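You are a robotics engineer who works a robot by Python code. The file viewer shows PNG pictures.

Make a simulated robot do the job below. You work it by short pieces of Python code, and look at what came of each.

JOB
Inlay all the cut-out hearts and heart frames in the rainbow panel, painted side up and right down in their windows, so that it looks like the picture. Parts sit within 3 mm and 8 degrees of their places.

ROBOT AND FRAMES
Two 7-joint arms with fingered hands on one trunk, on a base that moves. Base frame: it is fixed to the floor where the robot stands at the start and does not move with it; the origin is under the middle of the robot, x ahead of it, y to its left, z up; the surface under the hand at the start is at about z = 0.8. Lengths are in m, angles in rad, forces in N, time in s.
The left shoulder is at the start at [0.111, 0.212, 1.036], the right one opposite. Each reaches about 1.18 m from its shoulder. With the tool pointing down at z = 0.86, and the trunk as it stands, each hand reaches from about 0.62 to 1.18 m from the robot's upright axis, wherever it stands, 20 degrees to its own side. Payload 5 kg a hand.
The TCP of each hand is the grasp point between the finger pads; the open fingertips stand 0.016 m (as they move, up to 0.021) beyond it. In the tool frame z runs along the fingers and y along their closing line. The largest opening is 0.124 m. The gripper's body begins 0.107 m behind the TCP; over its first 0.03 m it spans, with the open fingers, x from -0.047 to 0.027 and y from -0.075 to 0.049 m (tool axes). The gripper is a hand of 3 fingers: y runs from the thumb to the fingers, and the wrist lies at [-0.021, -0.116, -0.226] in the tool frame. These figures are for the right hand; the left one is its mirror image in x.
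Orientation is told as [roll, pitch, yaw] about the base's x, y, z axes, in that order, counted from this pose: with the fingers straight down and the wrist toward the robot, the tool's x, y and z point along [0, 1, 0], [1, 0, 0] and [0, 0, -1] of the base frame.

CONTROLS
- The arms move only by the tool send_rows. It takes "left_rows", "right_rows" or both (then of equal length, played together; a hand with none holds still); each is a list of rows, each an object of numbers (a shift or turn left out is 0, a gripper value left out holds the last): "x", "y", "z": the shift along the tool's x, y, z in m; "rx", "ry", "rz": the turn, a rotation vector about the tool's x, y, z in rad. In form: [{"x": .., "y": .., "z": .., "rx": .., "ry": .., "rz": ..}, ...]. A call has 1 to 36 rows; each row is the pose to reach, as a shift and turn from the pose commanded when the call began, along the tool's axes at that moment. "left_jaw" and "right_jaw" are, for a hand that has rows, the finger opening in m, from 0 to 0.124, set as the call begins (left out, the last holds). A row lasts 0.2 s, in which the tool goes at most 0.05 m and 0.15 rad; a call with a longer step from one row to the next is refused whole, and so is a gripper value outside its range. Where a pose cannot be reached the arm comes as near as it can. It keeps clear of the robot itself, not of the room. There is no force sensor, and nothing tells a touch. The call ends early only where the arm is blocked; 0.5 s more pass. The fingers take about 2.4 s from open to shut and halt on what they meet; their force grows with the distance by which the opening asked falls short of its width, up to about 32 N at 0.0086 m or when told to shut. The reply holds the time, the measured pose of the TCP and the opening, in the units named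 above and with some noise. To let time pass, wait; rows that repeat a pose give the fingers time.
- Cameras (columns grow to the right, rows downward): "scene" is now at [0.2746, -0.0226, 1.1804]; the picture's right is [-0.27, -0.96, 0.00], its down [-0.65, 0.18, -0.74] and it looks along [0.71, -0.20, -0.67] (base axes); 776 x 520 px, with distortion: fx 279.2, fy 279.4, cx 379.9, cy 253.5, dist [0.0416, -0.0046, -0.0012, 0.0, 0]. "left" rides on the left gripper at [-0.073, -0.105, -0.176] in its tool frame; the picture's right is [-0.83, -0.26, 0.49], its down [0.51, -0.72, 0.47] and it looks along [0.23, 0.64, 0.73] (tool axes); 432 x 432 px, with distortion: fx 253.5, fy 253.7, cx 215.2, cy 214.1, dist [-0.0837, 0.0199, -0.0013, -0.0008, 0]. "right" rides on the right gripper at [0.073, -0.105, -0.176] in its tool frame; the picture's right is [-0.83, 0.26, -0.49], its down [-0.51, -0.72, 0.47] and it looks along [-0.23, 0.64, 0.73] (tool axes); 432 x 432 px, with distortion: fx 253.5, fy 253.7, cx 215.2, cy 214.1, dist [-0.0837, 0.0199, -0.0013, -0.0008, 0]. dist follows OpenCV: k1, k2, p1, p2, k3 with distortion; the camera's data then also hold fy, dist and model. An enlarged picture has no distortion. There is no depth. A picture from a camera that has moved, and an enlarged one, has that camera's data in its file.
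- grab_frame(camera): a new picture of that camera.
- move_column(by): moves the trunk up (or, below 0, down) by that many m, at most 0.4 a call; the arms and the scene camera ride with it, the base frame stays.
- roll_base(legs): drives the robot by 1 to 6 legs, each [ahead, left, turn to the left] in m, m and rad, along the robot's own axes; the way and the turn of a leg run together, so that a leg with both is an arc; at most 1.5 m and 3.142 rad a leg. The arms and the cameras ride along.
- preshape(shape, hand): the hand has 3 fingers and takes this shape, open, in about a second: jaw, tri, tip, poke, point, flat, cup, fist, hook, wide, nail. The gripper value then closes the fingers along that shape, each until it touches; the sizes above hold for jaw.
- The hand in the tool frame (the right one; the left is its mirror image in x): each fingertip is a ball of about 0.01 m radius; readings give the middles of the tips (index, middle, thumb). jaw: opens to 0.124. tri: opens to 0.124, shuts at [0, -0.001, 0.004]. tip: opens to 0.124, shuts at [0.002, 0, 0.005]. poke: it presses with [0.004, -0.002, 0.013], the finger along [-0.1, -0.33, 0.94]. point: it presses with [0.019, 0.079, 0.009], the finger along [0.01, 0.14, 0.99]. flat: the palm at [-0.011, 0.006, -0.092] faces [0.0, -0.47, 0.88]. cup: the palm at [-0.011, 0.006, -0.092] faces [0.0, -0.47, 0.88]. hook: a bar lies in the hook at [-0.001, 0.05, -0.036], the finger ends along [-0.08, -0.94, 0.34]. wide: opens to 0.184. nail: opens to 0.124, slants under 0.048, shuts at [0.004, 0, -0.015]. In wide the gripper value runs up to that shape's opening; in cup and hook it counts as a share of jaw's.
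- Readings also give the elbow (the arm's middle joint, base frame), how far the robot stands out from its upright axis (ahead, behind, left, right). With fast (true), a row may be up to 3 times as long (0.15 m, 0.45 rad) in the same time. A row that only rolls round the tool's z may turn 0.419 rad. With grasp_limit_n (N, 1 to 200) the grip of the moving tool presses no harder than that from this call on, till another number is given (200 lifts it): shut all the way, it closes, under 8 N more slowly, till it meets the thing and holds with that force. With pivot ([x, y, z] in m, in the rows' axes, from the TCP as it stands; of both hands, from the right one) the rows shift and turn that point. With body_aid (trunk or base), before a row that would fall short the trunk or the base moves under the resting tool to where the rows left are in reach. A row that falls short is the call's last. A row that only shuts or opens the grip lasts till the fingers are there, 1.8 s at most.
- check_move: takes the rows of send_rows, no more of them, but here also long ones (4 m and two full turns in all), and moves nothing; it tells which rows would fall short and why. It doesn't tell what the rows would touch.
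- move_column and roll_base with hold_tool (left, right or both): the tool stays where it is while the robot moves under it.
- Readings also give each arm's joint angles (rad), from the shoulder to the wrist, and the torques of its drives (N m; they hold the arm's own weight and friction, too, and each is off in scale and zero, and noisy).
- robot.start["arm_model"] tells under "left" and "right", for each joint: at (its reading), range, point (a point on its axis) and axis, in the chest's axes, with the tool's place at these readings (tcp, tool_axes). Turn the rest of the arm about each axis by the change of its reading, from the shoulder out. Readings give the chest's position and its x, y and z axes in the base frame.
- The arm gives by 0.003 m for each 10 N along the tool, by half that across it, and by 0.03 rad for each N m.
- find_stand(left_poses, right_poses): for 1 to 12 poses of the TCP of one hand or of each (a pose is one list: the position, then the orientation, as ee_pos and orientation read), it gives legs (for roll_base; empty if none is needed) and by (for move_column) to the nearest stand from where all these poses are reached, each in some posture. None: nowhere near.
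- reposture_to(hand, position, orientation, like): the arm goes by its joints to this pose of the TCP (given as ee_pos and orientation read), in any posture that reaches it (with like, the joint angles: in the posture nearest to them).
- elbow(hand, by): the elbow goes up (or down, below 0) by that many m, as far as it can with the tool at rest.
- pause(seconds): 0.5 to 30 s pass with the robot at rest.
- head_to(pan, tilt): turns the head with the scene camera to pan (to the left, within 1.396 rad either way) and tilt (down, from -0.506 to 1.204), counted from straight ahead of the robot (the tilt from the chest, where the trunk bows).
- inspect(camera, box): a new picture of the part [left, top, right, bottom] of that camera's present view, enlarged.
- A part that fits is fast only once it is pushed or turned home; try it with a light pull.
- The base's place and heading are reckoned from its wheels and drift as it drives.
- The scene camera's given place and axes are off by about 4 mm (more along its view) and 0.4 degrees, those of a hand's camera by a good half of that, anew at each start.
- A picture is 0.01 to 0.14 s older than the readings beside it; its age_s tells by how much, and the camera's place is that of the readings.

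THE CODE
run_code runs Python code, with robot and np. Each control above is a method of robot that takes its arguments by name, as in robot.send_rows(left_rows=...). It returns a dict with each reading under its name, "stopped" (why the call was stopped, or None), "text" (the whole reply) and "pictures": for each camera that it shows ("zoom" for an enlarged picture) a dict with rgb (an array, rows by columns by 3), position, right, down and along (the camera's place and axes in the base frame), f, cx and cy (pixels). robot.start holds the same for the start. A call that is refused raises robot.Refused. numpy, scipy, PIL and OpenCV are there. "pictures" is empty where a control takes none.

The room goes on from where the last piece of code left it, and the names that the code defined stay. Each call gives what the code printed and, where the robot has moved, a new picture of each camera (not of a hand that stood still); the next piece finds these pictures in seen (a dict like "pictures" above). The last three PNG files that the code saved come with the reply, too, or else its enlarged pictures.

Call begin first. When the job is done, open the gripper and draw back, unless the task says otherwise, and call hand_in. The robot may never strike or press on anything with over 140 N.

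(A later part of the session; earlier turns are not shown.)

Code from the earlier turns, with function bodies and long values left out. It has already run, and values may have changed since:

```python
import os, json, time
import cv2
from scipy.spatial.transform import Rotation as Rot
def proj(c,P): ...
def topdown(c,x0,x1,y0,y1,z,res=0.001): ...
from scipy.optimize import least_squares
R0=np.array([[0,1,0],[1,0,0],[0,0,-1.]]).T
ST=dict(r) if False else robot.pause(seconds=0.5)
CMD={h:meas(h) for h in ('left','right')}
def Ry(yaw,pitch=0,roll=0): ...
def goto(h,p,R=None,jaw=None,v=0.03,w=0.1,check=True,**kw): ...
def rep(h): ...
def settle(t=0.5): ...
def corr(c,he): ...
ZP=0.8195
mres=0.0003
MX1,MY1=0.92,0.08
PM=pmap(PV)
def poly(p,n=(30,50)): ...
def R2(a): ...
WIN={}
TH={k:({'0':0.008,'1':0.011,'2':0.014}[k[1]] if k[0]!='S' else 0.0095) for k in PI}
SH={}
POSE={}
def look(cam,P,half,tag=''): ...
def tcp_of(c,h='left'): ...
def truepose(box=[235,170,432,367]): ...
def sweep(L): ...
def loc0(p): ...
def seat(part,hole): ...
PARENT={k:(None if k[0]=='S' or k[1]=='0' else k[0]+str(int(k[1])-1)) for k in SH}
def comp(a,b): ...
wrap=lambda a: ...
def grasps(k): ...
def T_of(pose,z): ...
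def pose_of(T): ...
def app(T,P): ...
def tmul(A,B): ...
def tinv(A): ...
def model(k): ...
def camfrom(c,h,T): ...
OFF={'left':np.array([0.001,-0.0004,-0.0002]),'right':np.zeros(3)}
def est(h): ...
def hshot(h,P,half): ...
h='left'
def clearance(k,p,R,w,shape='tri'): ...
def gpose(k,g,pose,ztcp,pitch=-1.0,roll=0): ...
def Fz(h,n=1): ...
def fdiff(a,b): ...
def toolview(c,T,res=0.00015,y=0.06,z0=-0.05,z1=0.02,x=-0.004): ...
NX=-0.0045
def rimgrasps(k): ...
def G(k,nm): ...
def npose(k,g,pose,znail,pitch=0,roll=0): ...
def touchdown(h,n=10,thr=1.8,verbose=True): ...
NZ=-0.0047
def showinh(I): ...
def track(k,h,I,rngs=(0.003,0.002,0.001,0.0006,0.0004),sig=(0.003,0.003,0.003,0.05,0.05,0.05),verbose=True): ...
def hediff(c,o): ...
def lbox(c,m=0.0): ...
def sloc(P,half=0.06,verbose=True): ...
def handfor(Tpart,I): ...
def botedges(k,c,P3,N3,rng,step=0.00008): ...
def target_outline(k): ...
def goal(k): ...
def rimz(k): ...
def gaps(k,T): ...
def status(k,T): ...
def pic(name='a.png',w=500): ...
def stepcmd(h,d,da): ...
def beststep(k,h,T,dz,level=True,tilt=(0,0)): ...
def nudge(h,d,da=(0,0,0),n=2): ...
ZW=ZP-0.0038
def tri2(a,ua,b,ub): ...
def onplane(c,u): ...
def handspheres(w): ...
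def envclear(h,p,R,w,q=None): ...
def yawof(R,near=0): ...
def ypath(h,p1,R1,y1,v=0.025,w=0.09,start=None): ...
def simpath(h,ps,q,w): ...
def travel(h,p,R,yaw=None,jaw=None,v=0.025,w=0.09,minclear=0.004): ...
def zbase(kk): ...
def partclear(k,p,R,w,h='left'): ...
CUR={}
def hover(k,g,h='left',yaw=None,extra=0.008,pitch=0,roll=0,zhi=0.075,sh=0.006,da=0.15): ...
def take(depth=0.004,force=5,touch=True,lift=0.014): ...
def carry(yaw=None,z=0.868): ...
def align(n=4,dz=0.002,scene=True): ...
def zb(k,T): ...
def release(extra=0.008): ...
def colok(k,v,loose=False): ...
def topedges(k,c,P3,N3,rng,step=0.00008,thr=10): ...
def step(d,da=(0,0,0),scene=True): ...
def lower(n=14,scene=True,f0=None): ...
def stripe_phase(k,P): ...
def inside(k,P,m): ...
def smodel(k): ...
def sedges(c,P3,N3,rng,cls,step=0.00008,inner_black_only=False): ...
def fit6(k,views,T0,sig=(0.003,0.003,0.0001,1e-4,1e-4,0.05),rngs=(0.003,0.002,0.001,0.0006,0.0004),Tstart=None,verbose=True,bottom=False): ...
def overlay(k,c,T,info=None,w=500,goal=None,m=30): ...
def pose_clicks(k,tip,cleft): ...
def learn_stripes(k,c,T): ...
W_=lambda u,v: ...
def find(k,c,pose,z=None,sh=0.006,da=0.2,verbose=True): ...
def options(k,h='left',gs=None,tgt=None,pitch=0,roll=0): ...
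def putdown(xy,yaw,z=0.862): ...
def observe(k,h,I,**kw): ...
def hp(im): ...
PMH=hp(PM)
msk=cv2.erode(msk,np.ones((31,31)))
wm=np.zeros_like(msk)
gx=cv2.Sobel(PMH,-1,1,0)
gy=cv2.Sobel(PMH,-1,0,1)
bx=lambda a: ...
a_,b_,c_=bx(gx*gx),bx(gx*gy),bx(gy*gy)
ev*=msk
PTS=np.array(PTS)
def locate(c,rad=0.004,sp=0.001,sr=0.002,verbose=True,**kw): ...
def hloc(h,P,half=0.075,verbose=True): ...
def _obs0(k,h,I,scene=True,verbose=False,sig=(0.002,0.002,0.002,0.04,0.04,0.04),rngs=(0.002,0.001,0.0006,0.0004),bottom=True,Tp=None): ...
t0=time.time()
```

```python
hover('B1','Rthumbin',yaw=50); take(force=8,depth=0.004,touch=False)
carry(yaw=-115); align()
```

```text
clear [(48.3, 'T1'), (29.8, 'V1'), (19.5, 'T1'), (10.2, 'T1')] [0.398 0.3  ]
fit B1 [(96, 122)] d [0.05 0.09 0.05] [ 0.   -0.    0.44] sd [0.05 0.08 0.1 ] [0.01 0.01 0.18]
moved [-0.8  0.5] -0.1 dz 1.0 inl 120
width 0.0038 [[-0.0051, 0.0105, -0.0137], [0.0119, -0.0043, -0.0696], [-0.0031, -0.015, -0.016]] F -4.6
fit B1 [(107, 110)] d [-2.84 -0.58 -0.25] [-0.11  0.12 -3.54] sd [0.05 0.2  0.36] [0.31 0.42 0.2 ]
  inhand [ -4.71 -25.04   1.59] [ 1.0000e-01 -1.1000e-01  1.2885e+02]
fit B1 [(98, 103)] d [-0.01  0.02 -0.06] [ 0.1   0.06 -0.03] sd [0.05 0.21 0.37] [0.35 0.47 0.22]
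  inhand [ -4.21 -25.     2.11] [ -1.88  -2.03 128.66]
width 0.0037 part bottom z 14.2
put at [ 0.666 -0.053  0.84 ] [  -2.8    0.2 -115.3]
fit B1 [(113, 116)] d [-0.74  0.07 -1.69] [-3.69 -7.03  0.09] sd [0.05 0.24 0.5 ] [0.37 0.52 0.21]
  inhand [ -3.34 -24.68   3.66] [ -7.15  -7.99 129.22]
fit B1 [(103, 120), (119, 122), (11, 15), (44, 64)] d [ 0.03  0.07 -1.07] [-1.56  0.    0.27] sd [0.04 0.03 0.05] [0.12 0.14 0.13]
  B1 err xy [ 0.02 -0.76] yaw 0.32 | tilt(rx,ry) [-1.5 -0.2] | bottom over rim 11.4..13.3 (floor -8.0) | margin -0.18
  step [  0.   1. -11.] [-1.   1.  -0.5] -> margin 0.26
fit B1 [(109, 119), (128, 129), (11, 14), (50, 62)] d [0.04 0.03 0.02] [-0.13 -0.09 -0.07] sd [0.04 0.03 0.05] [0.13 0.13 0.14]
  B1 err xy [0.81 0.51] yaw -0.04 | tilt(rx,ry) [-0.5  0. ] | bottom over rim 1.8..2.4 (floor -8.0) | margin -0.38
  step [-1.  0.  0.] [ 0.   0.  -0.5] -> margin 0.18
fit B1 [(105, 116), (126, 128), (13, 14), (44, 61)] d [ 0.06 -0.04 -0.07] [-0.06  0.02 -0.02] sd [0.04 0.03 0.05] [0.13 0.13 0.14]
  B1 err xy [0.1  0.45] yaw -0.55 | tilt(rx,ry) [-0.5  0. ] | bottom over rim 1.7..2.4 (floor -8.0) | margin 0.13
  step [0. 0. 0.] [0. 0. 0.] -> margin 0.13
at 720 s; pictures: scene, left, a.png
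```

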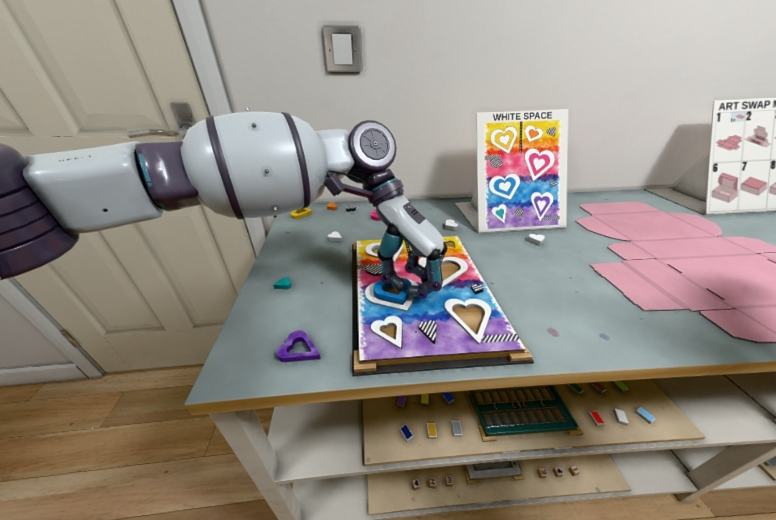

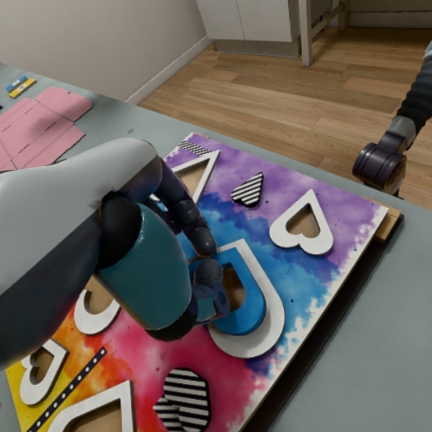

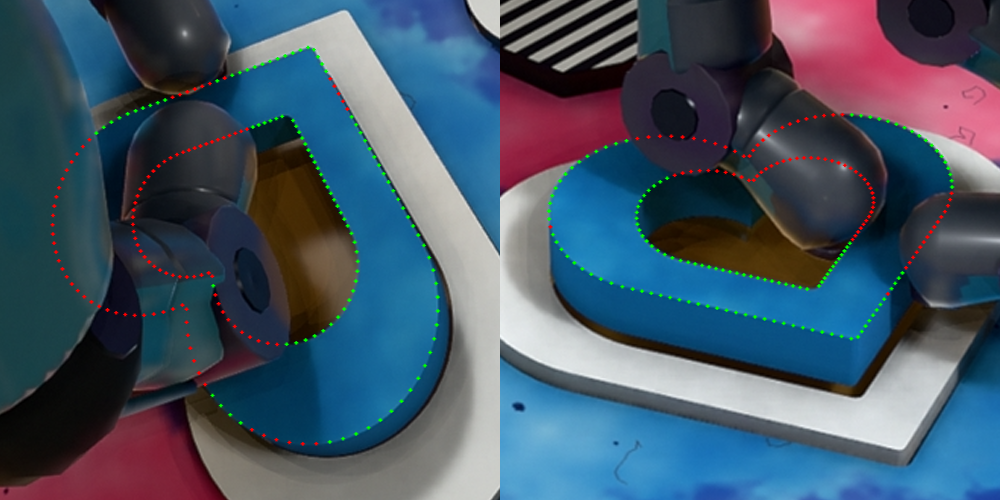

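```python
if lower(): release()
```

```text
fit B1 [(107, 118), (125, 130)] d [-0.01  0.01  0.07] [ 0.   -0.09  0.08] sd [0.04 0.04 0.05] [0.13 0.13 0.14]
  B1 err xy [0.37 0.29] yaw -0.53 | tilt(rx,ry) [-0.5 -0. ] | bottom over rim 0.4..1.0 (floor -8.0) | margin 0.01
  F -0.4 lag 0.0 [ 0.  0. -1.] 0.0 [ 1.7 -0.2 -0.2]
fit B1 [(107, 117), (127, 130)] d [ 0.01 -0.01  0.  ] [ 0.02 -0.08 -0.06] sd [0.04 0.04 0.05] [0.13 0.13 0.14]
  B1 err xy [0.28 0.31] yaw -0.53 | tilt(rx,ry) [-0.5 -0.1] | bottom over rim -0.5..0.1 (floor -8.0) | margin 0.09
  F -0.5 lag 0.0 [ 0.  0. -1.] 0.5 [ 1.6 -0.2 -0.2]
fit B1 [(104, 115), (125, 130)] d [ 0.05 -0.09  0.21] [ 0.52 -0.03 -0.12] sd [0.04 0.04 0.05] [0.13 0.13 0.15]
  B1 err xy [0.18 0.29] yaw -0.66 | tilt(rx,ry) [ 0.  -0.2] | bottom over rim -1.0..-0.8 (floor -8.0) | margin 0.15
  F -0.1 lag 0.0 [ 0.  0. -1.] 0.0 [ 1.4 -0.2 -0.1]
fit B1 [(105, 115), (125, 129)] d [-0.08 -0.12  0.42] [ 0.84 -0.4   0.  ] sd [0.04 0.04 0.05] [0.13 0.13 0.15]
  B1 err xy [0.08 0.28] yaw -0.63 | tilt(rx,ry) [ 0.9 -0.6] | bottom over rim -2.2..-1.0 (floor -8.0) | margin 0.25
  F -0.3 lag 1.0 [ 0.  0. -1.] 0.0 [ 1.4 -0.2 -0.2]
  caught, side step [-0. -1.  0.]
fit B1 [(104, 116), (126, 130)] d [-0.01  0.04 -0.02] [-0.13  0.07 -0.01] sd [0.04 0.04 0.05] [0.13 0.13 0.15]
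  B1 err xy [0.04 0.27] yaw -0.63 | tilt(rx,ry) [ 0.7 -0.5] | bottom over rim -2.0..-1.0 (floor -8.0) | margin 0.28
  F 0.4 lag 0.0 [-0. -1.  0.] 0.0 [ 1.4  0.8 -0.1]
fit B1 [(104, 116), (126, 131)] d [ 0.06  0.02 -0.18] [-0.49 -0.2  -0.12] sd [0.04 0.04 0.05] [0.13 0.13 0.15]
  B1 err xy [0.03 0.11] yaw -0.69 | tilt(rx,ry) [ 0.3 -0.7] | bottom over rim -3.2..-2.4 (floor -8.0) | margin 0.30
  F 0.2 lag 0.0 [ 0.  0. -1.] 0.0 [ 1.3  0.8 -0.2]
fit B1 [(103, 116), (127, 131)] d [-0.01  0.   -0.07] [-0.05 -0.09  0.03] sd [0.04 0.04 0.05] [0.13 0.13 0.15]
  B1 err xy [0.08 0.05] yaw -0.57 | tilt(rx,ry) [ 0.2 -0.8] | bottom over rim -5.9..-5.0 (floor -8.0) | margin 0.30
  F 0.1 lag 0.0 [-0. -0. -3.] 0.0 [1.5 0.8 0.3]
fit B1 [(95, 113), (128, 132)] d [-0.   -0.02  0.02] [-0.02 -0.07  0.01] sd [0.04 0.04 0.05] [0.13 0.13 0.15]
  B1 err xy [0.08 0.04] yaw -0.59 | tilt(rx,ry) [ 0.2 -0.9] | bottom over rim -7.1..-6.2 (floor -8.0) | margin 0.29
  F -0.3 lag 0.1 [-0. -0. -1.] 0.0 [1.5 0.8 0.1]
fit B1 [(101, 117), (129, 131)] d [ 0.09  0.08 -0.26] [-0.56  0.34 -0.09] sd [0.04 0.04 0.05] [0.13 0.13 0.15]
  B1 err xy [ 0.05 -0.08] yaw -0.64 | tilt(rx,ry) [-0.4 -0.5] | bottom over rim -7.8..-7.0 (floor -8.0) | margin 0.23
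  F 0.7 lag 0.0 [-0. -0. -1.] 0.0 [1.4 0.7 0.5]
SEATED
fit B1 [(102, 120), (203, 203)] d [-0.06  0.24 -0.08] [ 0.   -0.22  0.33] sd [0.04 0.03 0.05] [0.13 0.11 0.13]
  B1 err xy [0.07 0.15] yaw -0.32 | tilt(rx,ry) [ 0.  -0.2] | bottom over rim -8.2..-8.0 (floor -8.0) | margin 0.39
DONE B1 10
at 730 s; pictures: scene, left, a.png
```

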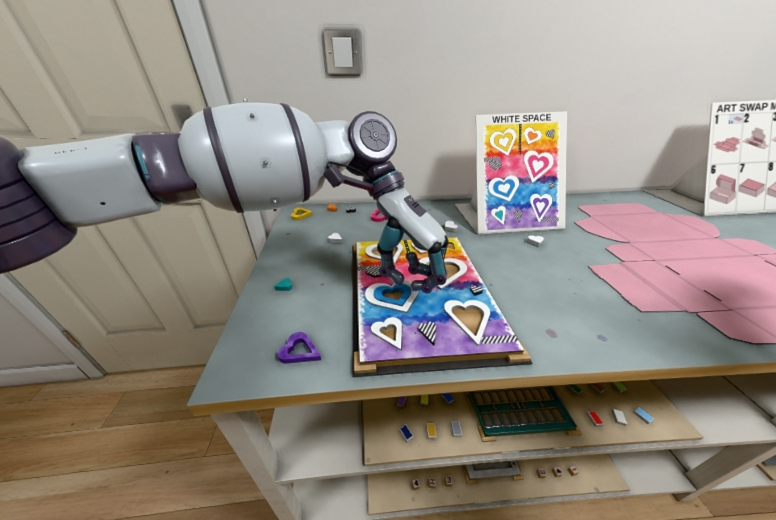

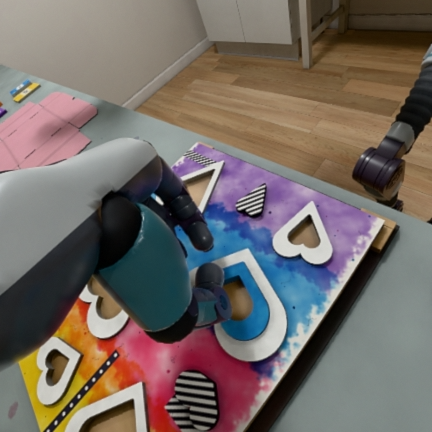

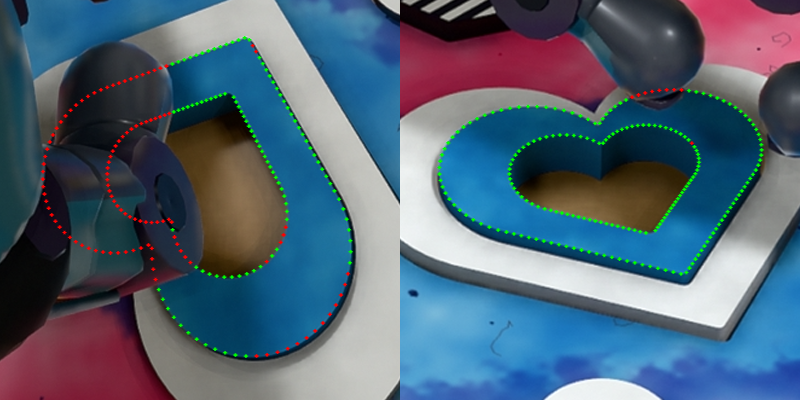

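```python
hover('V1','Rthumbin',yaw=-53,extra=0.007); take(force=8,depth=0.0045,touch=False)
carry(yaw=-116); align()
```

```text
clear [(76.1, 'panel'), (101.1, 'panel'), (47.3, 'panel'), (29.1, 'panel')] [0.482 0.349]
fit V1 [(103, 103)] d [ 0.1  -0.01 -0.02] [0.   0.   0.09] sd [0.06 0.06 0.1 ] [0.01 0.01 0.14]
moved [0.2 1.5] -0.4 dz -0.2 inl 104
width 0.001 [[-0.0069, 0.0093, -0.0136], [0.012, -0.0033, -0.0711], [-0.0025, -0.0129, -0.0176]] F 0.6
fit V1 [(30, 36)] d [-0.55  4.31  0.34] [-1.44 -0.36  1.56] sd [0.5  0.15 0.7 ] [1.1  0.79 0.81]
  inhand [ -2.13 -20.54   1.61] [ -0.97   1.12 117.15]
fit V1 [(41, 56)] d [ 0.02  0.01 -0.07] [ 0.07 -0.32  0.13] sd [0.5  0.1  0.74] [1.22 0.95 0.76]
  inhand [  2.22 -18.73   1.06] [-14.59 -11.29 114.56]
width 0.0007 part bottom z 14.7
put at [ 0.607 -0.171  0.837] [ -16.3    8.6 -119.8]
fit V1 [(34, 42)] d [-0.12 -0.18 -0.85] [-1.15 -0.8   0.74] sd [0.17 0.39 1.59] [1.63 1.97 0.54]
  inhand [  2.66 -18.28   1.75] [-15.86 -11.96 115.54]
  (poor fit 0.57)
  (poor fit 0.54)
  (poor fit 0.58)
fit V1 [(40, 47), (14, 24), (0, 0), (2, 2)] d [-0.11 -0.29 -1.48] [-1.29  1.72 -0.23] sd [0.11 0.08 0.21] [0.69 0.62 0.25]
  V1 err xy [-0.87 -0.2 ] yaw -0.22 | tilt(rx,ry) [-1.4  1.4] | bottom over rim 12.4..14.5 (floor -8.0) | margin -0.14
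  step [  1.   0. -12.] [0.5 2.  0.5] -> margin 0.31
  (poor fit 0.60)
  (poor fit 0.51)
  (poor fit 0.49)
fit V1 [(40, 49), (21, 35), (0, 0), (1, 2)] d [-0.23 -0.26 -1.49] [-2.67  0.23  0.83] sd [0.11 0.08 0.26] [0.63 0.76 0.24]
  V1 err xy [ 0.2  -1.36] yaw 0.87 | tilt(rx,ry) [-2.7  0.4] | bottom over rim -1.5..1.0 (floor -8.0) | margin -1.08
  step [0. 1. 1.] [-1.   2.5 -0.5] -> margin -0.00
  parent [74, 98] [0.2  0.92] 0.11
fit V1 [(88, 91), (107, 113), (25, 25), (33, 35)] d [-2.48  2.35 -1.62] [3.68 7.63 2.8 ] sd [0.05 0.03 0.1 ] [0.29 0.18 0.11]
  V1 err xy [-3.77  1.64] yaw 3.56 | tilt(rx,ry) [3.3 7.6] | bottom over rim -3.8..5.8 (floor -8.0) | margin -3.48
  step [ 2. -1.  2.] [ 8.5  1.  -1.5] -> margin 0.30
fit V1 [(85, 94), (112, 119), (0, 0), (28, 31)] d [-1.04  0.3   0.07] [-1.82  0.53  4.4 ] sd [0.06 0.04 0.1 ] [0.32 0.23 0.12]
  V1 err xy [-1.67  0.01] yaw 4.26 | tilt(rx,ry) [-1.5  0.5] | bottom over rim 1.3..2.8 (floor -8.0) | margin -2.89
  step [ 1.  0. -1.] [-0.5  1.5 -4. ] -> margin -0.08
  (poor fit 0.45)
  (poor fit 0.42)
  (poor fit 0.41)
fit V1 [(10, 22), (10, 15), (0, 0), (1, 1)] d [ 0.7  -0.98 -0.28] [-0.26 -0.06 -6.12] sd [0.21 0.13 0.34] [1.   0.74 0.38]
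  V1 err xy [ 1.23 -1.87] yaw -5.69 | tilt(rx,ry) [-0.1  0. ] | bottom over rim 1.1..1.3 (floor -8.0) | margin -3.35
at 763 s; pictures: scene, left, a.png
```

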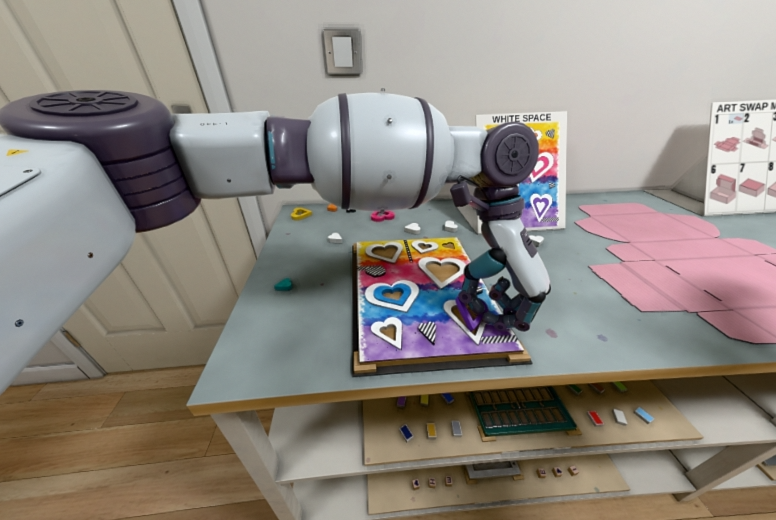

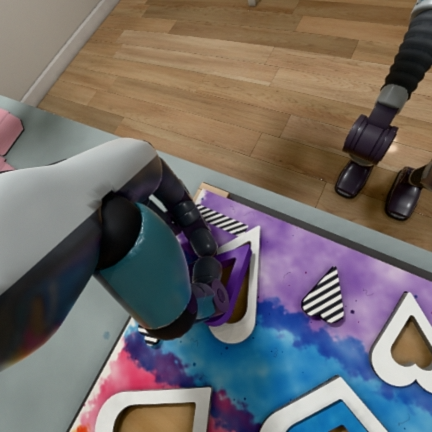

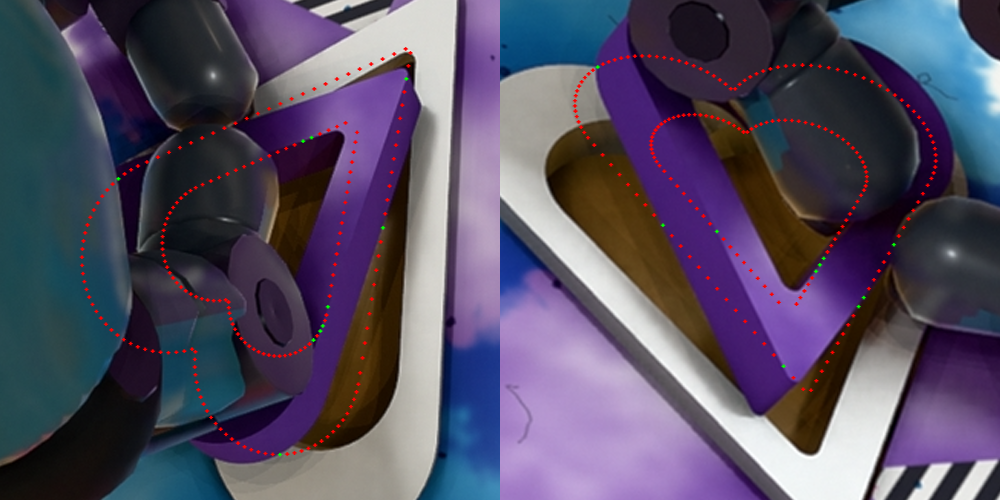

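```python
def refit(k,views,T0,n=30,ang=0.3,sh=0.004,piv=None):
    rs=np.random.RandomState(1); best=None
    for i in range(n):
        dR=Rot.from_rotvec(rs.uniform(-1,1,3)*[ang,ang,ang/2]).as_matrix() if i else np.eye(3); pv=T0[0] if piv is None else piv
        Ts=(pv+dR@(T0[0]-pv)+rs.uniform(-sh,sh,3)*(i>0)*0.5,dR@T0[1])
        T,info=fit6(k,views,Ts,sig=(0.005,0.005,0.005,0.3,0.3,0.3),rngs=(0.004,0.003,0.002,0.001,0.0005),verbose=False)
        sc=sum(i_[0].sum() for i_ in info[:len(views)])
        if best is None or sc>best[0]: best=(sc,T,info)
    print('refit inliers',best[0]); return best[1],best[2]
k,views,T,info=observe.last; rep(h); print(ST['left_fingertips'])
pv=app(observe.Th,np.array([-0.0045,-0.002,-0.005]))
T,info=refit(k,views,T,piv=pv); status(k,T); observe.last=(k,views,T,info); pic(); showinh(tmul(tinv(observe.Th),T))
```

```text
left p [ 0.6097 -0.1731  0.8276] rpy [ -10.    16.2 -126.2] err mm [ 0.3 -2.2  0.2] deg [-0.07 -0.05 -0.02] w 0.0001 q [2.384, 0.182, -1.66, 1.606, 2.072, -1.353, -0.763] chest [0.0968, -0.0009, 1.0454]
[[-0.0058, 0.01, -0.0129], [0.012, -0.0033, -0.0711], [-0.0035, -0.0133, -0.0167]]
refit inliers 96
  V1 err xy [-0.28 -0.07] yaw -12.32 | tilt(rx,ry) [  2.8 -16.3] | bottom over rim -3.4..16.1 (floor -8.0) | margin -6.15
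  inhand [ -3.75 -17.76   1.71] [-11.53 -18.78 111.79]
at 763 s; pictures: a.png
```

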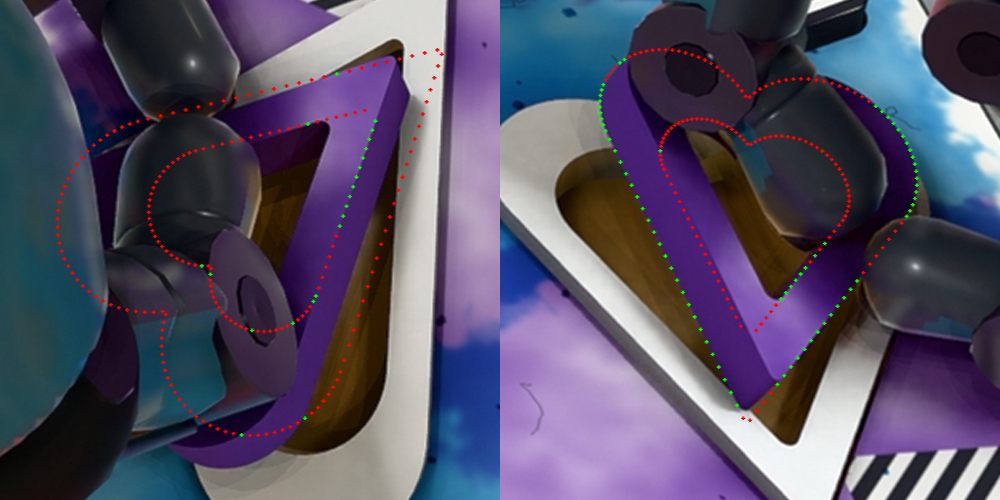

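```python
def mkI(p,a): return np.array(p)/1000,R0.T@Rot.from_euler('ZYX',np.radians(a[::-1])).as_matrix()
T,info=refit(k,views,tmul(observe.Th,mkI([-1,-20.5,0.5],[0,0,108])),ang=0.12,piv=pv,n=20); status(k,T); observe.last=(k,views,T,info); pic(); showinh(tmul(tinv(observe.Th),T))
```

```text
refit inliers 152
  V1 err xy [ 4.72 -2.59] yaw -10.76 | tilt(rx,ry) [ 14.7 -12.5] | bottom over rim -0.3..17.3 (floor -8.0) | margin -7.76
  inhand [  1.86 -18.42   1.73] [ -0.81 -11.83 110.71]
at 763 s; pictures: a.png
```

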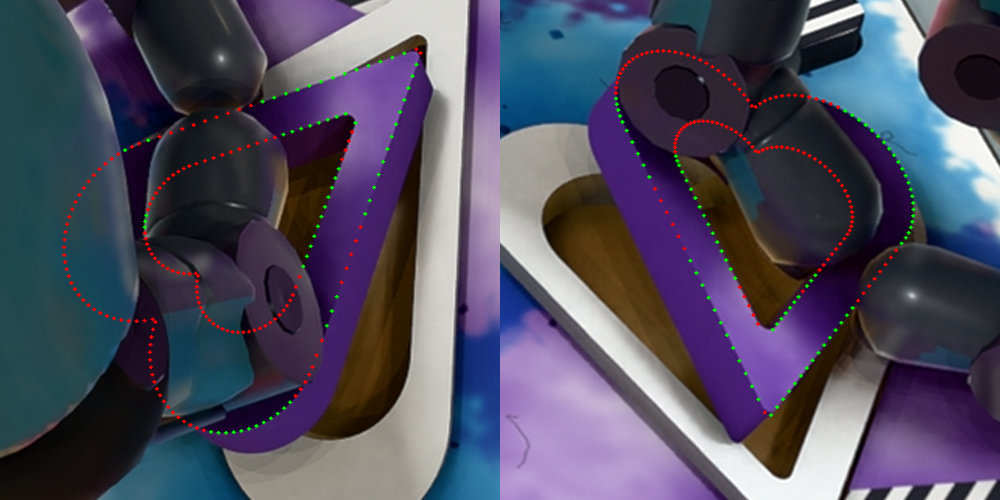

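```python
CUR['I']=tmul(tinv(observe.Th),T); CUR['T']=T
def robust_obs():
    k,h=CUR['k'],CUR['h']; T,I=observe(k,h,CUR['I']); _,views,_,info=observe.last
    n=sum(i[0].sum() for i in info[:len(views)])
    if n<110:
        T,info=refit(k,views,T,ang=0.2,n=16,piv=app(observe.Th,np.array([-0.0045,-0.002,-0.005]))); observe.last=(k,views,T,info); I=tmul(tinv(observe.Th),T); status(k,T)
    CUR.update(I=I,T=T); showinh(I); return T
goto(h,CMD[h][0]+[0,0,0.008],v=0.003); settle(); T=robust_obs()
m,d,da=beststep(k,h,T,0.010); p,R=stepcmd(h,d,da); goto(h,p,R,v=0.004,w=0.04); settle(1); T=robust_obs(); pic(w=400)
```

```text
fit V1 [(70, 74), (88, 92), (37, 37), (32, 32)] d [ 0.81  0.42 -0.85] [-2.35  3.02 -1.04] sd [0.07 0.05 0.12] [0.17 0.26 0.11]
  V1 err xy [ 4.68 -2.42] yaw -11.90 | tilt(rx,ry) [12.3 -9.8] | bottom over rim 8.1..22.6 (floor -8.0) | margin -7.94
  inhand [  2.31 -18.28   2.73] [ -3.81  -9.99 109.36]
  step [-1.  0.  1.] [ -0.5 -16.   12.5] -> margin 0.06
fit V1 [(67, 68), (79, 85), (38, 38), (26, 31)] d [-0.02  0.07  0.02] [-0.12  0.26 -0.05] sd [0.07 0.06 0.11] [0.2  0.24 0.17]
  V1 err xy [0.51 0.3 ] yaw 0.63 | tilt(rx,ry) [-0.1  0.1] | bottom over rim 10.1..10.2 (floor -8.0) | margin -0.22
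  inhand [  2.23 -18.29   2.73] [ -3.94  -9.74 109.29]
at 769 s; pictures: scene, left, a.png
```

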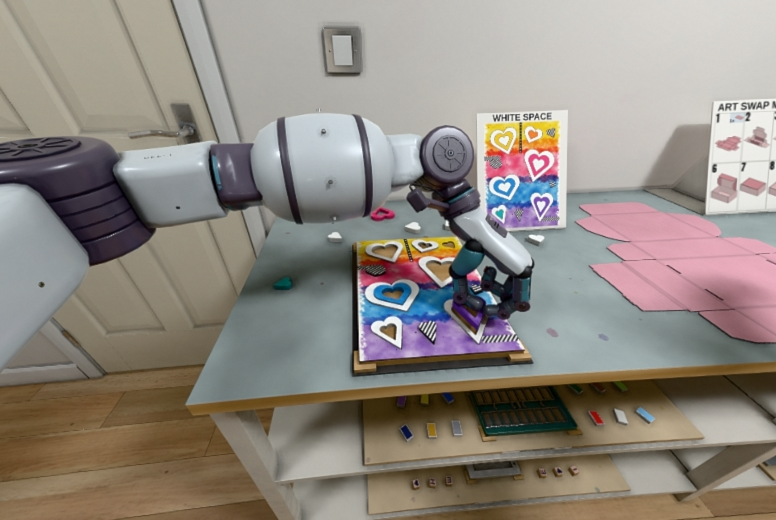

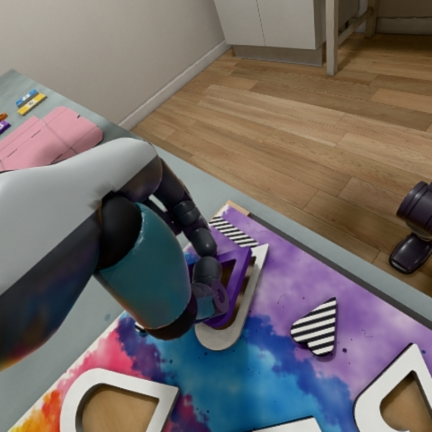

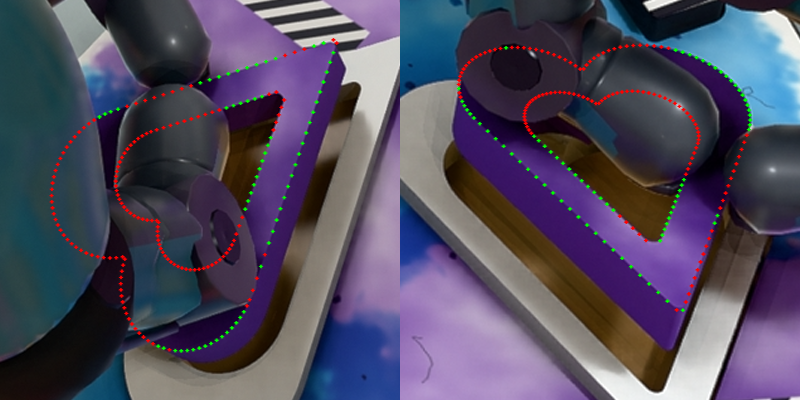

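```python
def _colok0(k,v):
    R_,G,B=v[...,0],v[...,1],v[...,2]; mx=v.max(-1)+1e-6; mn=v.min(-1)
    if k[0]=='S' or k[1] in '02': return (mn/mx>0.8)&(mx>70)
    return {'Y':(R_>60)&(G>0.65*R_)&(G<R_)&(B<0.45*R_),'O':(R_>60)&(G>0.3*R_)&(G<0.68*R_)&(B<0.4*R_),'P':(R_>60)&(G<0.6*R_)&(B>G)&(B<0.8*R_),
      'B':(B>55)&(R_<0.5*B)&(G>0.45*B)&(G<0.88*B),'V':(B>45)&(G<0.72*B)&(R_>0.42*B)&(R_<0.92*B)&(G<0.88*R_),'T':(G>50)&(R_<0.4*G)&(B>0.72*G)&(B<1.12*G)}[k[0]]
align(dz=0.003,n=3)
```

```text
step [-1.  0. -7.] [ 0.   0.  -0.5] -> margin 0.12
fit V1 [(77, 79), (84, 89), (38, 38), (29, 32)] d [ 0.04 -0.05 -0.06] [-0.12  0.07 -0.09] sd [0.07 0.06 0.11] [0.2  0.25 0.16]
  V1 err xy [-0.41  0.18] yaw 0.03 | tilt(rx,ry) [-0.2  0.2] | bottom over rim 2.7..2.9 (floor -8.0) | margin 0.16
  step [0. 0. 0.] [0. 0. 0.] -> margin 0.16
at 770 s; pictures: scene, left, a.png
```

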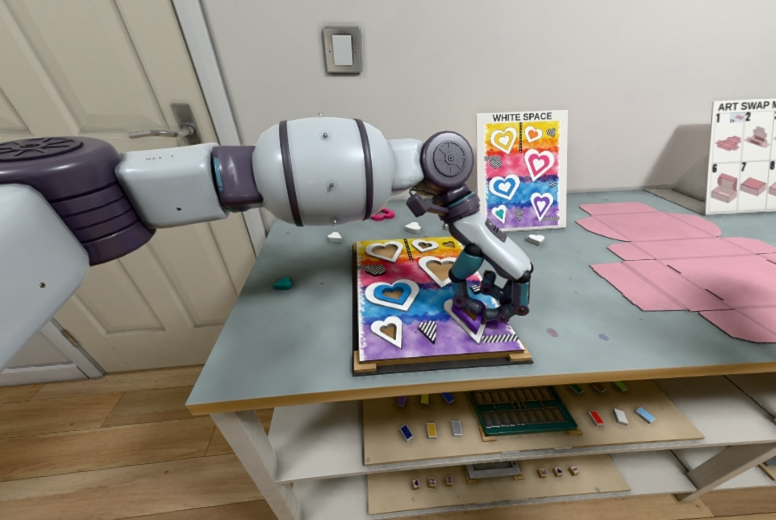

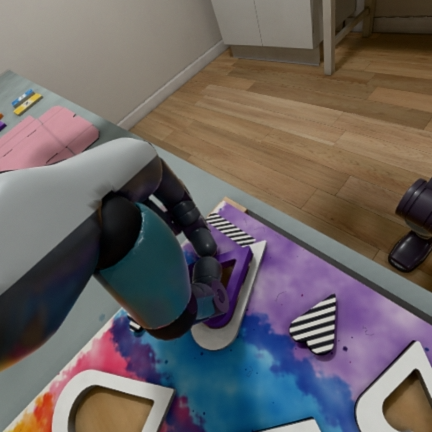

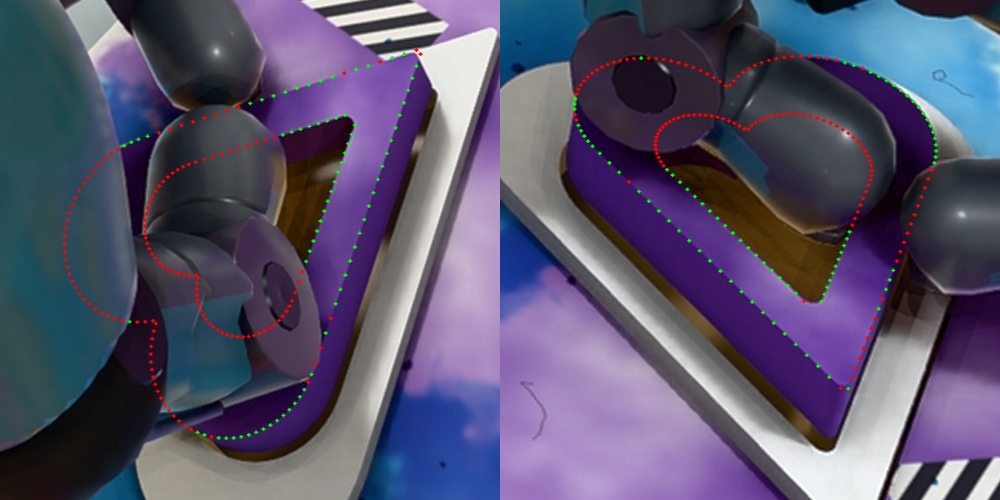

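```python
if lower(): release(extra=0.007)
```

```text
fit V1 [(77, 83), (88, 97)] d [ 0.08 -0.04 -0.06] [-0.02 -0.01 -0.07] sd [0.08 0.07 0.11] [0.21 0.23 0.16]
  V1 err xy [-0.41  0.16] yaw -0.06 | tilt(rx,ry) [-0.2  0.2] | bottom over rim 1.5..1.7 (floor -8.0) | margin 0.16
  F -0.8 lag 0.0 [ 0.  0. -1.] 0.0 [ 0.9  0.3 -0. ]
fit V1 [(75, 79), (87, 97)] d [-0.03  0.04  0.05] [-0.02  0.03 -0.02] sd [0.08 0.07 0.11] [0.21 0.22 0.15]
  V1 err xy [-0.36  0.18] yaw -0.06 | tilt(rx,ry) [-0.3  0.2] | bottom over rim 0.4..0.7 (floor -8.0) | margin 0.16
  F -0.1 lag 0.1 [ 0.  0. -1.] 0.0 [ 0.9  0.3 -0.1]
fit V1 [(75, 80), (86, 100)] d [-0.01 -0.06 -0.07] [ 0.   -0.08  0.03] sd [0.08 0.07 0.12] [0.21 0.23 0.16]
  V1 err xy [-0.37  0.15] yaw -0.06 | tilt(rx,ry) [-0.3  0.1] | bottom over rim -0.8..-0.5 (floor -8.0) | margin 0.18
  F 0.0 lag 0.0 [ 0.  0. -1.] 0.0 [ 0.9  0.3 -0.2]
fit V1 [(71, 78), (89, 101)] d [-0.01  0.    0.01] [ 0.03 -0.11  0.09] sd [0.08 0.07 0.12] [0.23 0.24 0.17]
  V1 err xy [-0.28  0.17] yaw 0.04 | tilt(rx,ry) [-0.2  0. ] | bottom over rim -1.8..-1.6 (floor -8.0) | margin 0.22
  F 0.0 lag 0.0 [ 0.  0. -1.] 0.0 [ 1.   0.3 -0.3]
fit V1 [(70, 77), (97, 106)] d [0.01 0.   0.02] [ 0.04 -0.08  0.01] sd [0.08 0.07 0.11] [0.21 0.21 0.15]
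  V1 err xy [-0.23  0.2 ] yaw 0.06 | tilt(rx,ry) [-0.2 -0.1] | bottom over rim -4.2..-4.0 (floor -8.0) | margin 0.22
  F 0.2 lag 0.0 [ 0. -0. -3.] 0.0 [1.  0.3 0.2]
fit V1 [(70, 79), (96, 100)] d [ 0.04  0.01 -0.01] [-0.14  0.21 -0.09] sd [0.07 0.07 0.11] [0.21 0.18 0.13]
  V1 err xy [-0.28  0.13] yaw -0.01 | tilt(rx,ry) [-0.3  0.1] | bottom over rim -7.7..-7.3 (floor -8.0) | margin 0.27
  F -0.2 lag 0.1 [ 0. -0. -3.] 0.0 [ 1.   0.3 -0.1]
SEATED
fit V1 [(91, 95), (187, 190)] d [ 0.39 -0.05 -0.1 ] [-0.05  0.04 -0.59] sd [0.07 0.04 0.09] [0.18 0.16 0.12]
  V1 err xy [0.11 0.06] yaw -0.62 | tilt(rx,ry) [-0.1  0. ] | bottom over rim -8.1..-8.1 (floor -8.0) | margin 0.14
DONE V1 11
at 779 s; pictures: scene, left, a.png
```

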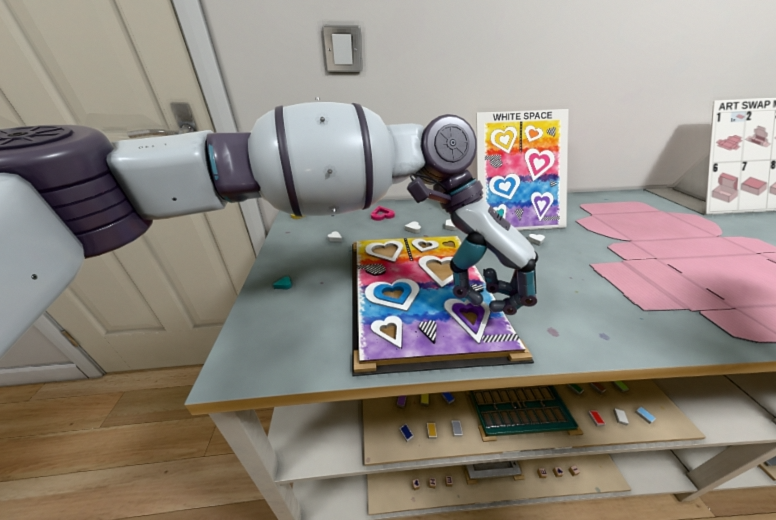

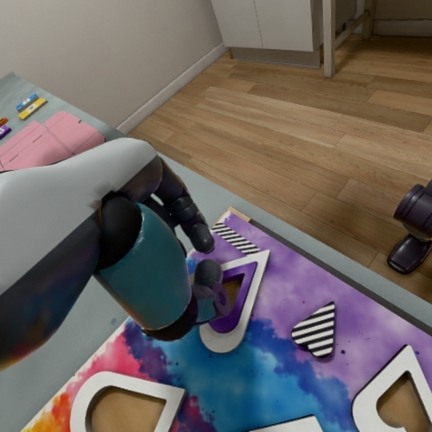

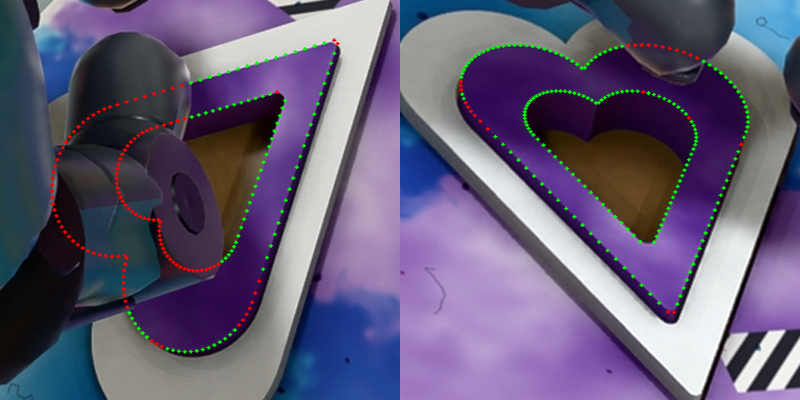

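```python
def quality(info,nv):
    a=sum(i[0].sum() for i in info[:nv]); b=sum(i[2].sum() for i in info[:nv]); return a,a/max(b,1)
def track(k,h,I,rngs=(0.003,0.002,0.001,0.0006,0.0004),sig=(0.003,0.003,0.003,0.05,0.05,0.05),verbose=True):
    Tp=tmul(est(h),I); half=np.linalg.norm(poly(SH[k]),axis=1).max()+0.006
    c=hshot(h,Tp[0],max(half,0.03)); T,info=fit6(k,[c],Tp,sig=sig,rngs=rngs,verbose=verbose); n,q=quality(info,1)
    if n<60 or q<0.85:
        rs=np.random.RandomState(0); pv=app(est(h),np.array([-0.0045,-0.002,-0.005]))
        for i in range(14):
            dR=Rot.from_rotvec(rs.uniform(-1,1,3)*[0.1,0.1,0.15]).as_matrix(); Ts=(pv+dR@(Tp[0]-pv)+rs.uniform(-1,1,3)*[0.003,0.003,0],dR@Tp[1])
            T2,i2=fit6(k,[c],Tp,sig=(0.004,0.004,0.0015,0.1,0.1,0.15),rngs=rngs,verbose=False,Tstart=Ts) if k[0]!='S' else fit6(k,[c],Ts,sig=sig,rngs=rngs,verbose=False)
            if i2[0][0].sum()>info[0][0].sum()+2: T,info=T2,i2
        print('  retrack',n,'->',info[0][0].sum())
    I=tmul(tinv(est(h)),T)
    if verbose: showinh(I)
    return I,c,T,info
def align(n=4,dz=0.002,scene=True):
    k,h,I,T=[CUR[a] for a in 'khIT']
    for it in range(n):
        _,views,_,info=observe.last; a,q=quality(info,len(views))
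        if a<60 or q<0.78: pic(); raise RuntimeError('poor fit %d %.2f'%(a,q))
        tl=np.degrees(np.arccos(T[1][2,2])); m,d,da=beststep(k,h,T,max(dz,0.004) if it==0 and tl>2 else dz,level=tl>0.8)
        if it and abs(d[2])<1.5 and tl<1.4 and m<gaps(k,T).min()+0.06: break
        p,R=stepcmd(h,d,da); goto(h,p,R,v=0.005,check=False); settle(); T,I=observe(k,h,I,scene=scene); CUR.update(I=I,T=T)
    pic(w=400)
def npose(k,g,pose,znail,pitch=0,roll=0):
    mid=pose[:2]+R2(pose[2])@g['mid']; yaw=wrap(g['yaw']+np.degrees(pose[2])+g.get('dyaw',3 if g['name'].endswith(('in','thumb')) else 0))
    R=Rot.from_euler('z',np.radians(yaw)).as_matrix()@Ry(0,pitch,roll)
    return np.r_[mid,znail]-R@np.array([NX,-0.001,NZ]),R
hover('T1','Lthumb',yaw=-123,extra=0.006); take(force=5,depth=0.004,touch=False)
carry(yaw=-33); align()
```

```text
clear [(147.5, 'panel'), (164.3, 'V2'), (107.8, 'panel'), (90.1, 'panel')] [0.248 0.394]
fit T1 [(69, 76)] d [ 0.01 -0.06  0.02] [-0.    0.    0.35] sd [0.05 0.1  0.1 ] [0.01 0.01 0.28]
moved [1.8 0.6] 0.1 dz 0.5 inl 76
width 0.0182 [[-0.0049, 0.0167, -0.0149], [0.0122, -0.0039, -0.0646], [-0.0024, -0.0213, -0.0165]] F 1.3
fit T1 [(81, 83)] d [ 0.18  1.42 -0.39] [ 1.31 -0.8  -2.13] sd [0.06 0.57 0.79] [0.62 0.65 0.29]
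  inhand [-6.23 -5.21  2.16] [ 1.18  0.96 50.77]
fit T1 [(75, 79)] d [-0.   -0.   -0.05] [-0.09 -0.19  0.08] sd [0.06 0.58 0.8 ] [0.68 0.71 0.29]
  inhand [-6.1  -5.24  2.41] [ 1.95  0.81 50.96]
width 0.0181 part bottom z 13.9
put at [ 0.594 -0.015  0.84 ] [ -0.6  -2.  -31.8]
fit T1 [(57, 72)] d [-1.05 -0.25 -0.98] [-0.84 -1.22 -0.07] sd [1.12 0.1  1.49] [0.92 1.1  0.31]
  retrack 57 -> 61
  inhand [-7.21 -6.26  2.66] [ 0.57  0.43 50.92]
  parent [94, 91] [-0.2 -0. ] -0.04
fit T1 [(70, 73), (58, 70), (11, 11), (12, 12)] d [ 0.79 -0.18 -1.  ] [ 0.92 -1.16  0.17] sd [0.31 0.05 0.39] [0.51 0.38 0.26]
  T1 err xy [ 0.62 -0.73] yaw 0.37 | tilt(rx,ry) [ 0.7 -1. ] | bottom over rim 12.1..12.9 (floor -8.0) | margin -0.55
  step [ -1.   1. -11.] [-1.   0.5  0. ] -> margin -0.11
fit T1 [(74, 76), (68, 73), (6, 6), (6, 6)] d [ 0.05 -0.    0.01] [-0.11  0.42 -0.38] sd [0.36 0.04 0.46] [0.52 0.36 0.2 ]
  T1 err xy [-0.77  0.18] yaw 0.02 | tilt(rx,ry) [0.1 0.2] | bottom over rim 1.8..1.9 (floor -8.0) | margin -0.29
  step [1. 0. 0.] [0. 0. 0.] -> margin 0.14
fit T1 [(72, 73), (71, 73), (9, 9), (5, 5)] d [ 0.05 -0.01 -0.08] [ 0.07 -0.09  0.07] sd [0.34 0.04 0.43] [0.5  0.35 0.2 ]
  T1 err xy [0.28 0.13] yaw 0.09 | tilt(rx,ry) [0.2 0.1] | bottom over rim 1.7..1.8 (floor -8.0) | margin 0.09
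  step [0. 0. 0.] [ 0.   0.  -0.5] -> margin 0.10
at 811 s; pictures: scene, left, a.png
```

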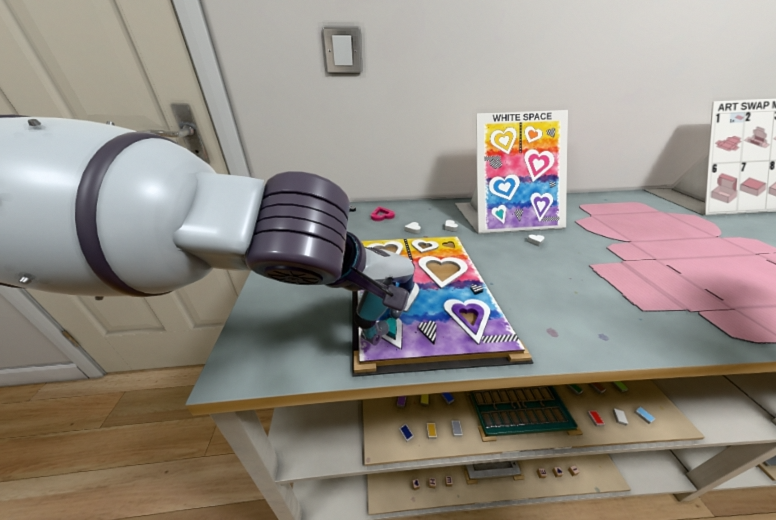

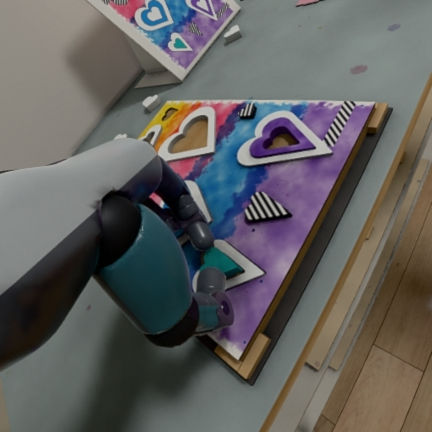

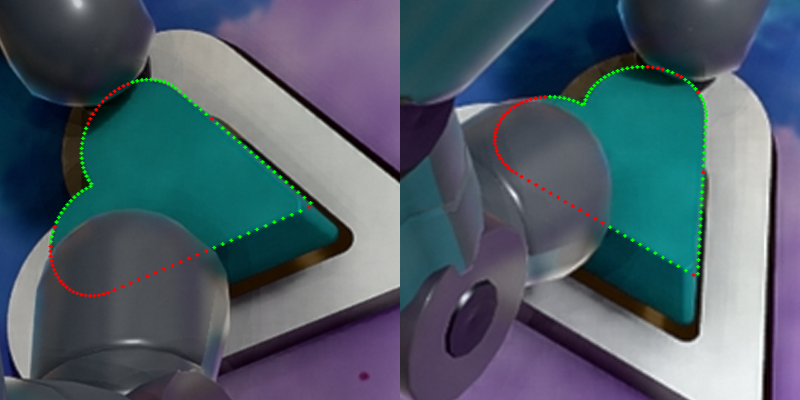

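```python
if lower(): release()
```

```text
fit T1 [(74, 76), (71, 72)] d [-0.1   0.02  0.09] [0.24 0.01 0.02] sd [0.39 0.05 0.5 ] [0.56 0.38 0.21]
  T1 err xy [0.2  0.26] yaw 0.14 | tilt(rx,ry) [0.4 0.1] | bottom over rim 0.7..0.9 (floor -8.0) | margin 0.15
  F -0.2 lag 0.0 [ 0.  0. -1.] 0.0 [ 0.2 -0.4  0.1]
  parent [111, 99] [ 0.17 -0.13] 0.37
fit T1 [(76, 77), (71, 74)] d [-0.03 -0.02 -0.03] [ 0.11 -0.12 -0.09] sd [0.4  0.04 0.51] [0.54 0.38 0.2 ]
  T1 err xy [0.32 0.27] yaw -0.33 | tilt(rx,ry) [ 0.5 -0.1] | bottom over rim -0.3..-0.1 (floor -8.0) | margin 0.03
  F -0.6 lag 0.0 [ 0.  0. -1.] 0.0 [ 0.5 -0.6  0.1]
fit T1 [(75, 76), (70, 75)] d [ 0.01  0.01 -0.06] [ 0.47 -0.61 -0.52] sd [0.39 0.04 0.5 ] [0.54 0.38 0.18]
  T1 err xy [0.1  0.35] yaw -0.93 | tilt(rx,ry) [ 1.  -0.7] | bottom over rim -1.2..-0.5 (floor -8.0) | margin 0.03
  F 0.8 lag 0.1 [ 0.  0. -1.] 0.0 [ 0.2 -0.6  0.6]
fit T1 [(73, 77), (69, 75)] d [-0.07 -0.09 -0.19] [ 0.09 -0.3  -0.13] sd [0.38 0.04 0.49] [0.55 0.39 0.19]
  T1 err xy [0.2  0.27] yaw -0.48 | tilt(rx,ry) [ 1.1 -1. ] | bottom over rim -2.7..-1.8 (floor -8.0) | margin 0.11
  F -0.8 lag 0.0 [ 0.  0. -1.] 1.0 [ 0.4 -0.6  0.4]
fit T1 [(73, 77), (73, 78)] d [-0.04  0.02  0.12] [-0.06 -0.02 -0.1 ] sd [0.38 0.04 0.49] [0.53 0.38 0.19]
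  T1 err xy [0.06 0.27] yaw -0.61 | tilt(rx,ry) [ 1. -1.] | bottom over rim -5.8..-4.9 (floor -8.0) | margin 0.15
  F -0.8 lag 0.1 [-0. -0. -3.] 0.0 [ 0.2 -0.6  0.2]
fit T1 [(74, 76), (70, 74)] d [ 0.21 -0.   -0.31] [-0.13 -0.22  0.03] sd [0.39 0.04 0.5 ] [0.53 0.39 0.19]
  T1 err xy [0.32 0.24] yaw -0.57 | tilt(rx,ry) [ 0.9 -1.2] | bottom over rim -7.2..-6.3 (floor -8.0) | margin 0.02
  F 0.1 lag 0.0 [-0. -0. -1.] 0.0 [ 0.3 -0.7  0.2]
fit T1 [(71, 74), (67, 72)] d [-0.13  0.02  0.24] [-0.1   0.45 -0.03] sd [0.4  0.04 0.51] [0.55 0.39 0.2 ]
  T1 err xy [0.08 0.24] yaw -0.68 | tilt(rx,ry) [ 0.8 -0.7] | bottom over rim -7.7..-7.0 (floor -8.0) | margin 0.16
  F 0.9 lag 0.1 [-0. -0. -1.] 0.0 [ 0.2 -0.7  0.3]
SEATED
fit T1 [(77, 80), (79, 84)] d [-0.31 -0.03  0.14] [0.7  0.2  0.19] sd [0.2  0.04 0.28] [0.49 0.28 0.19]
  T1 err xy [-0.31  0.37] yaw -0.53 | tilt(rx,ry) [0.7 0.2] | bottom over rim -8.0..-7.7 (floor -8.0) | margin -0.18
DONE T1 12
at 821 s; pictures: scene, left, a.png
```

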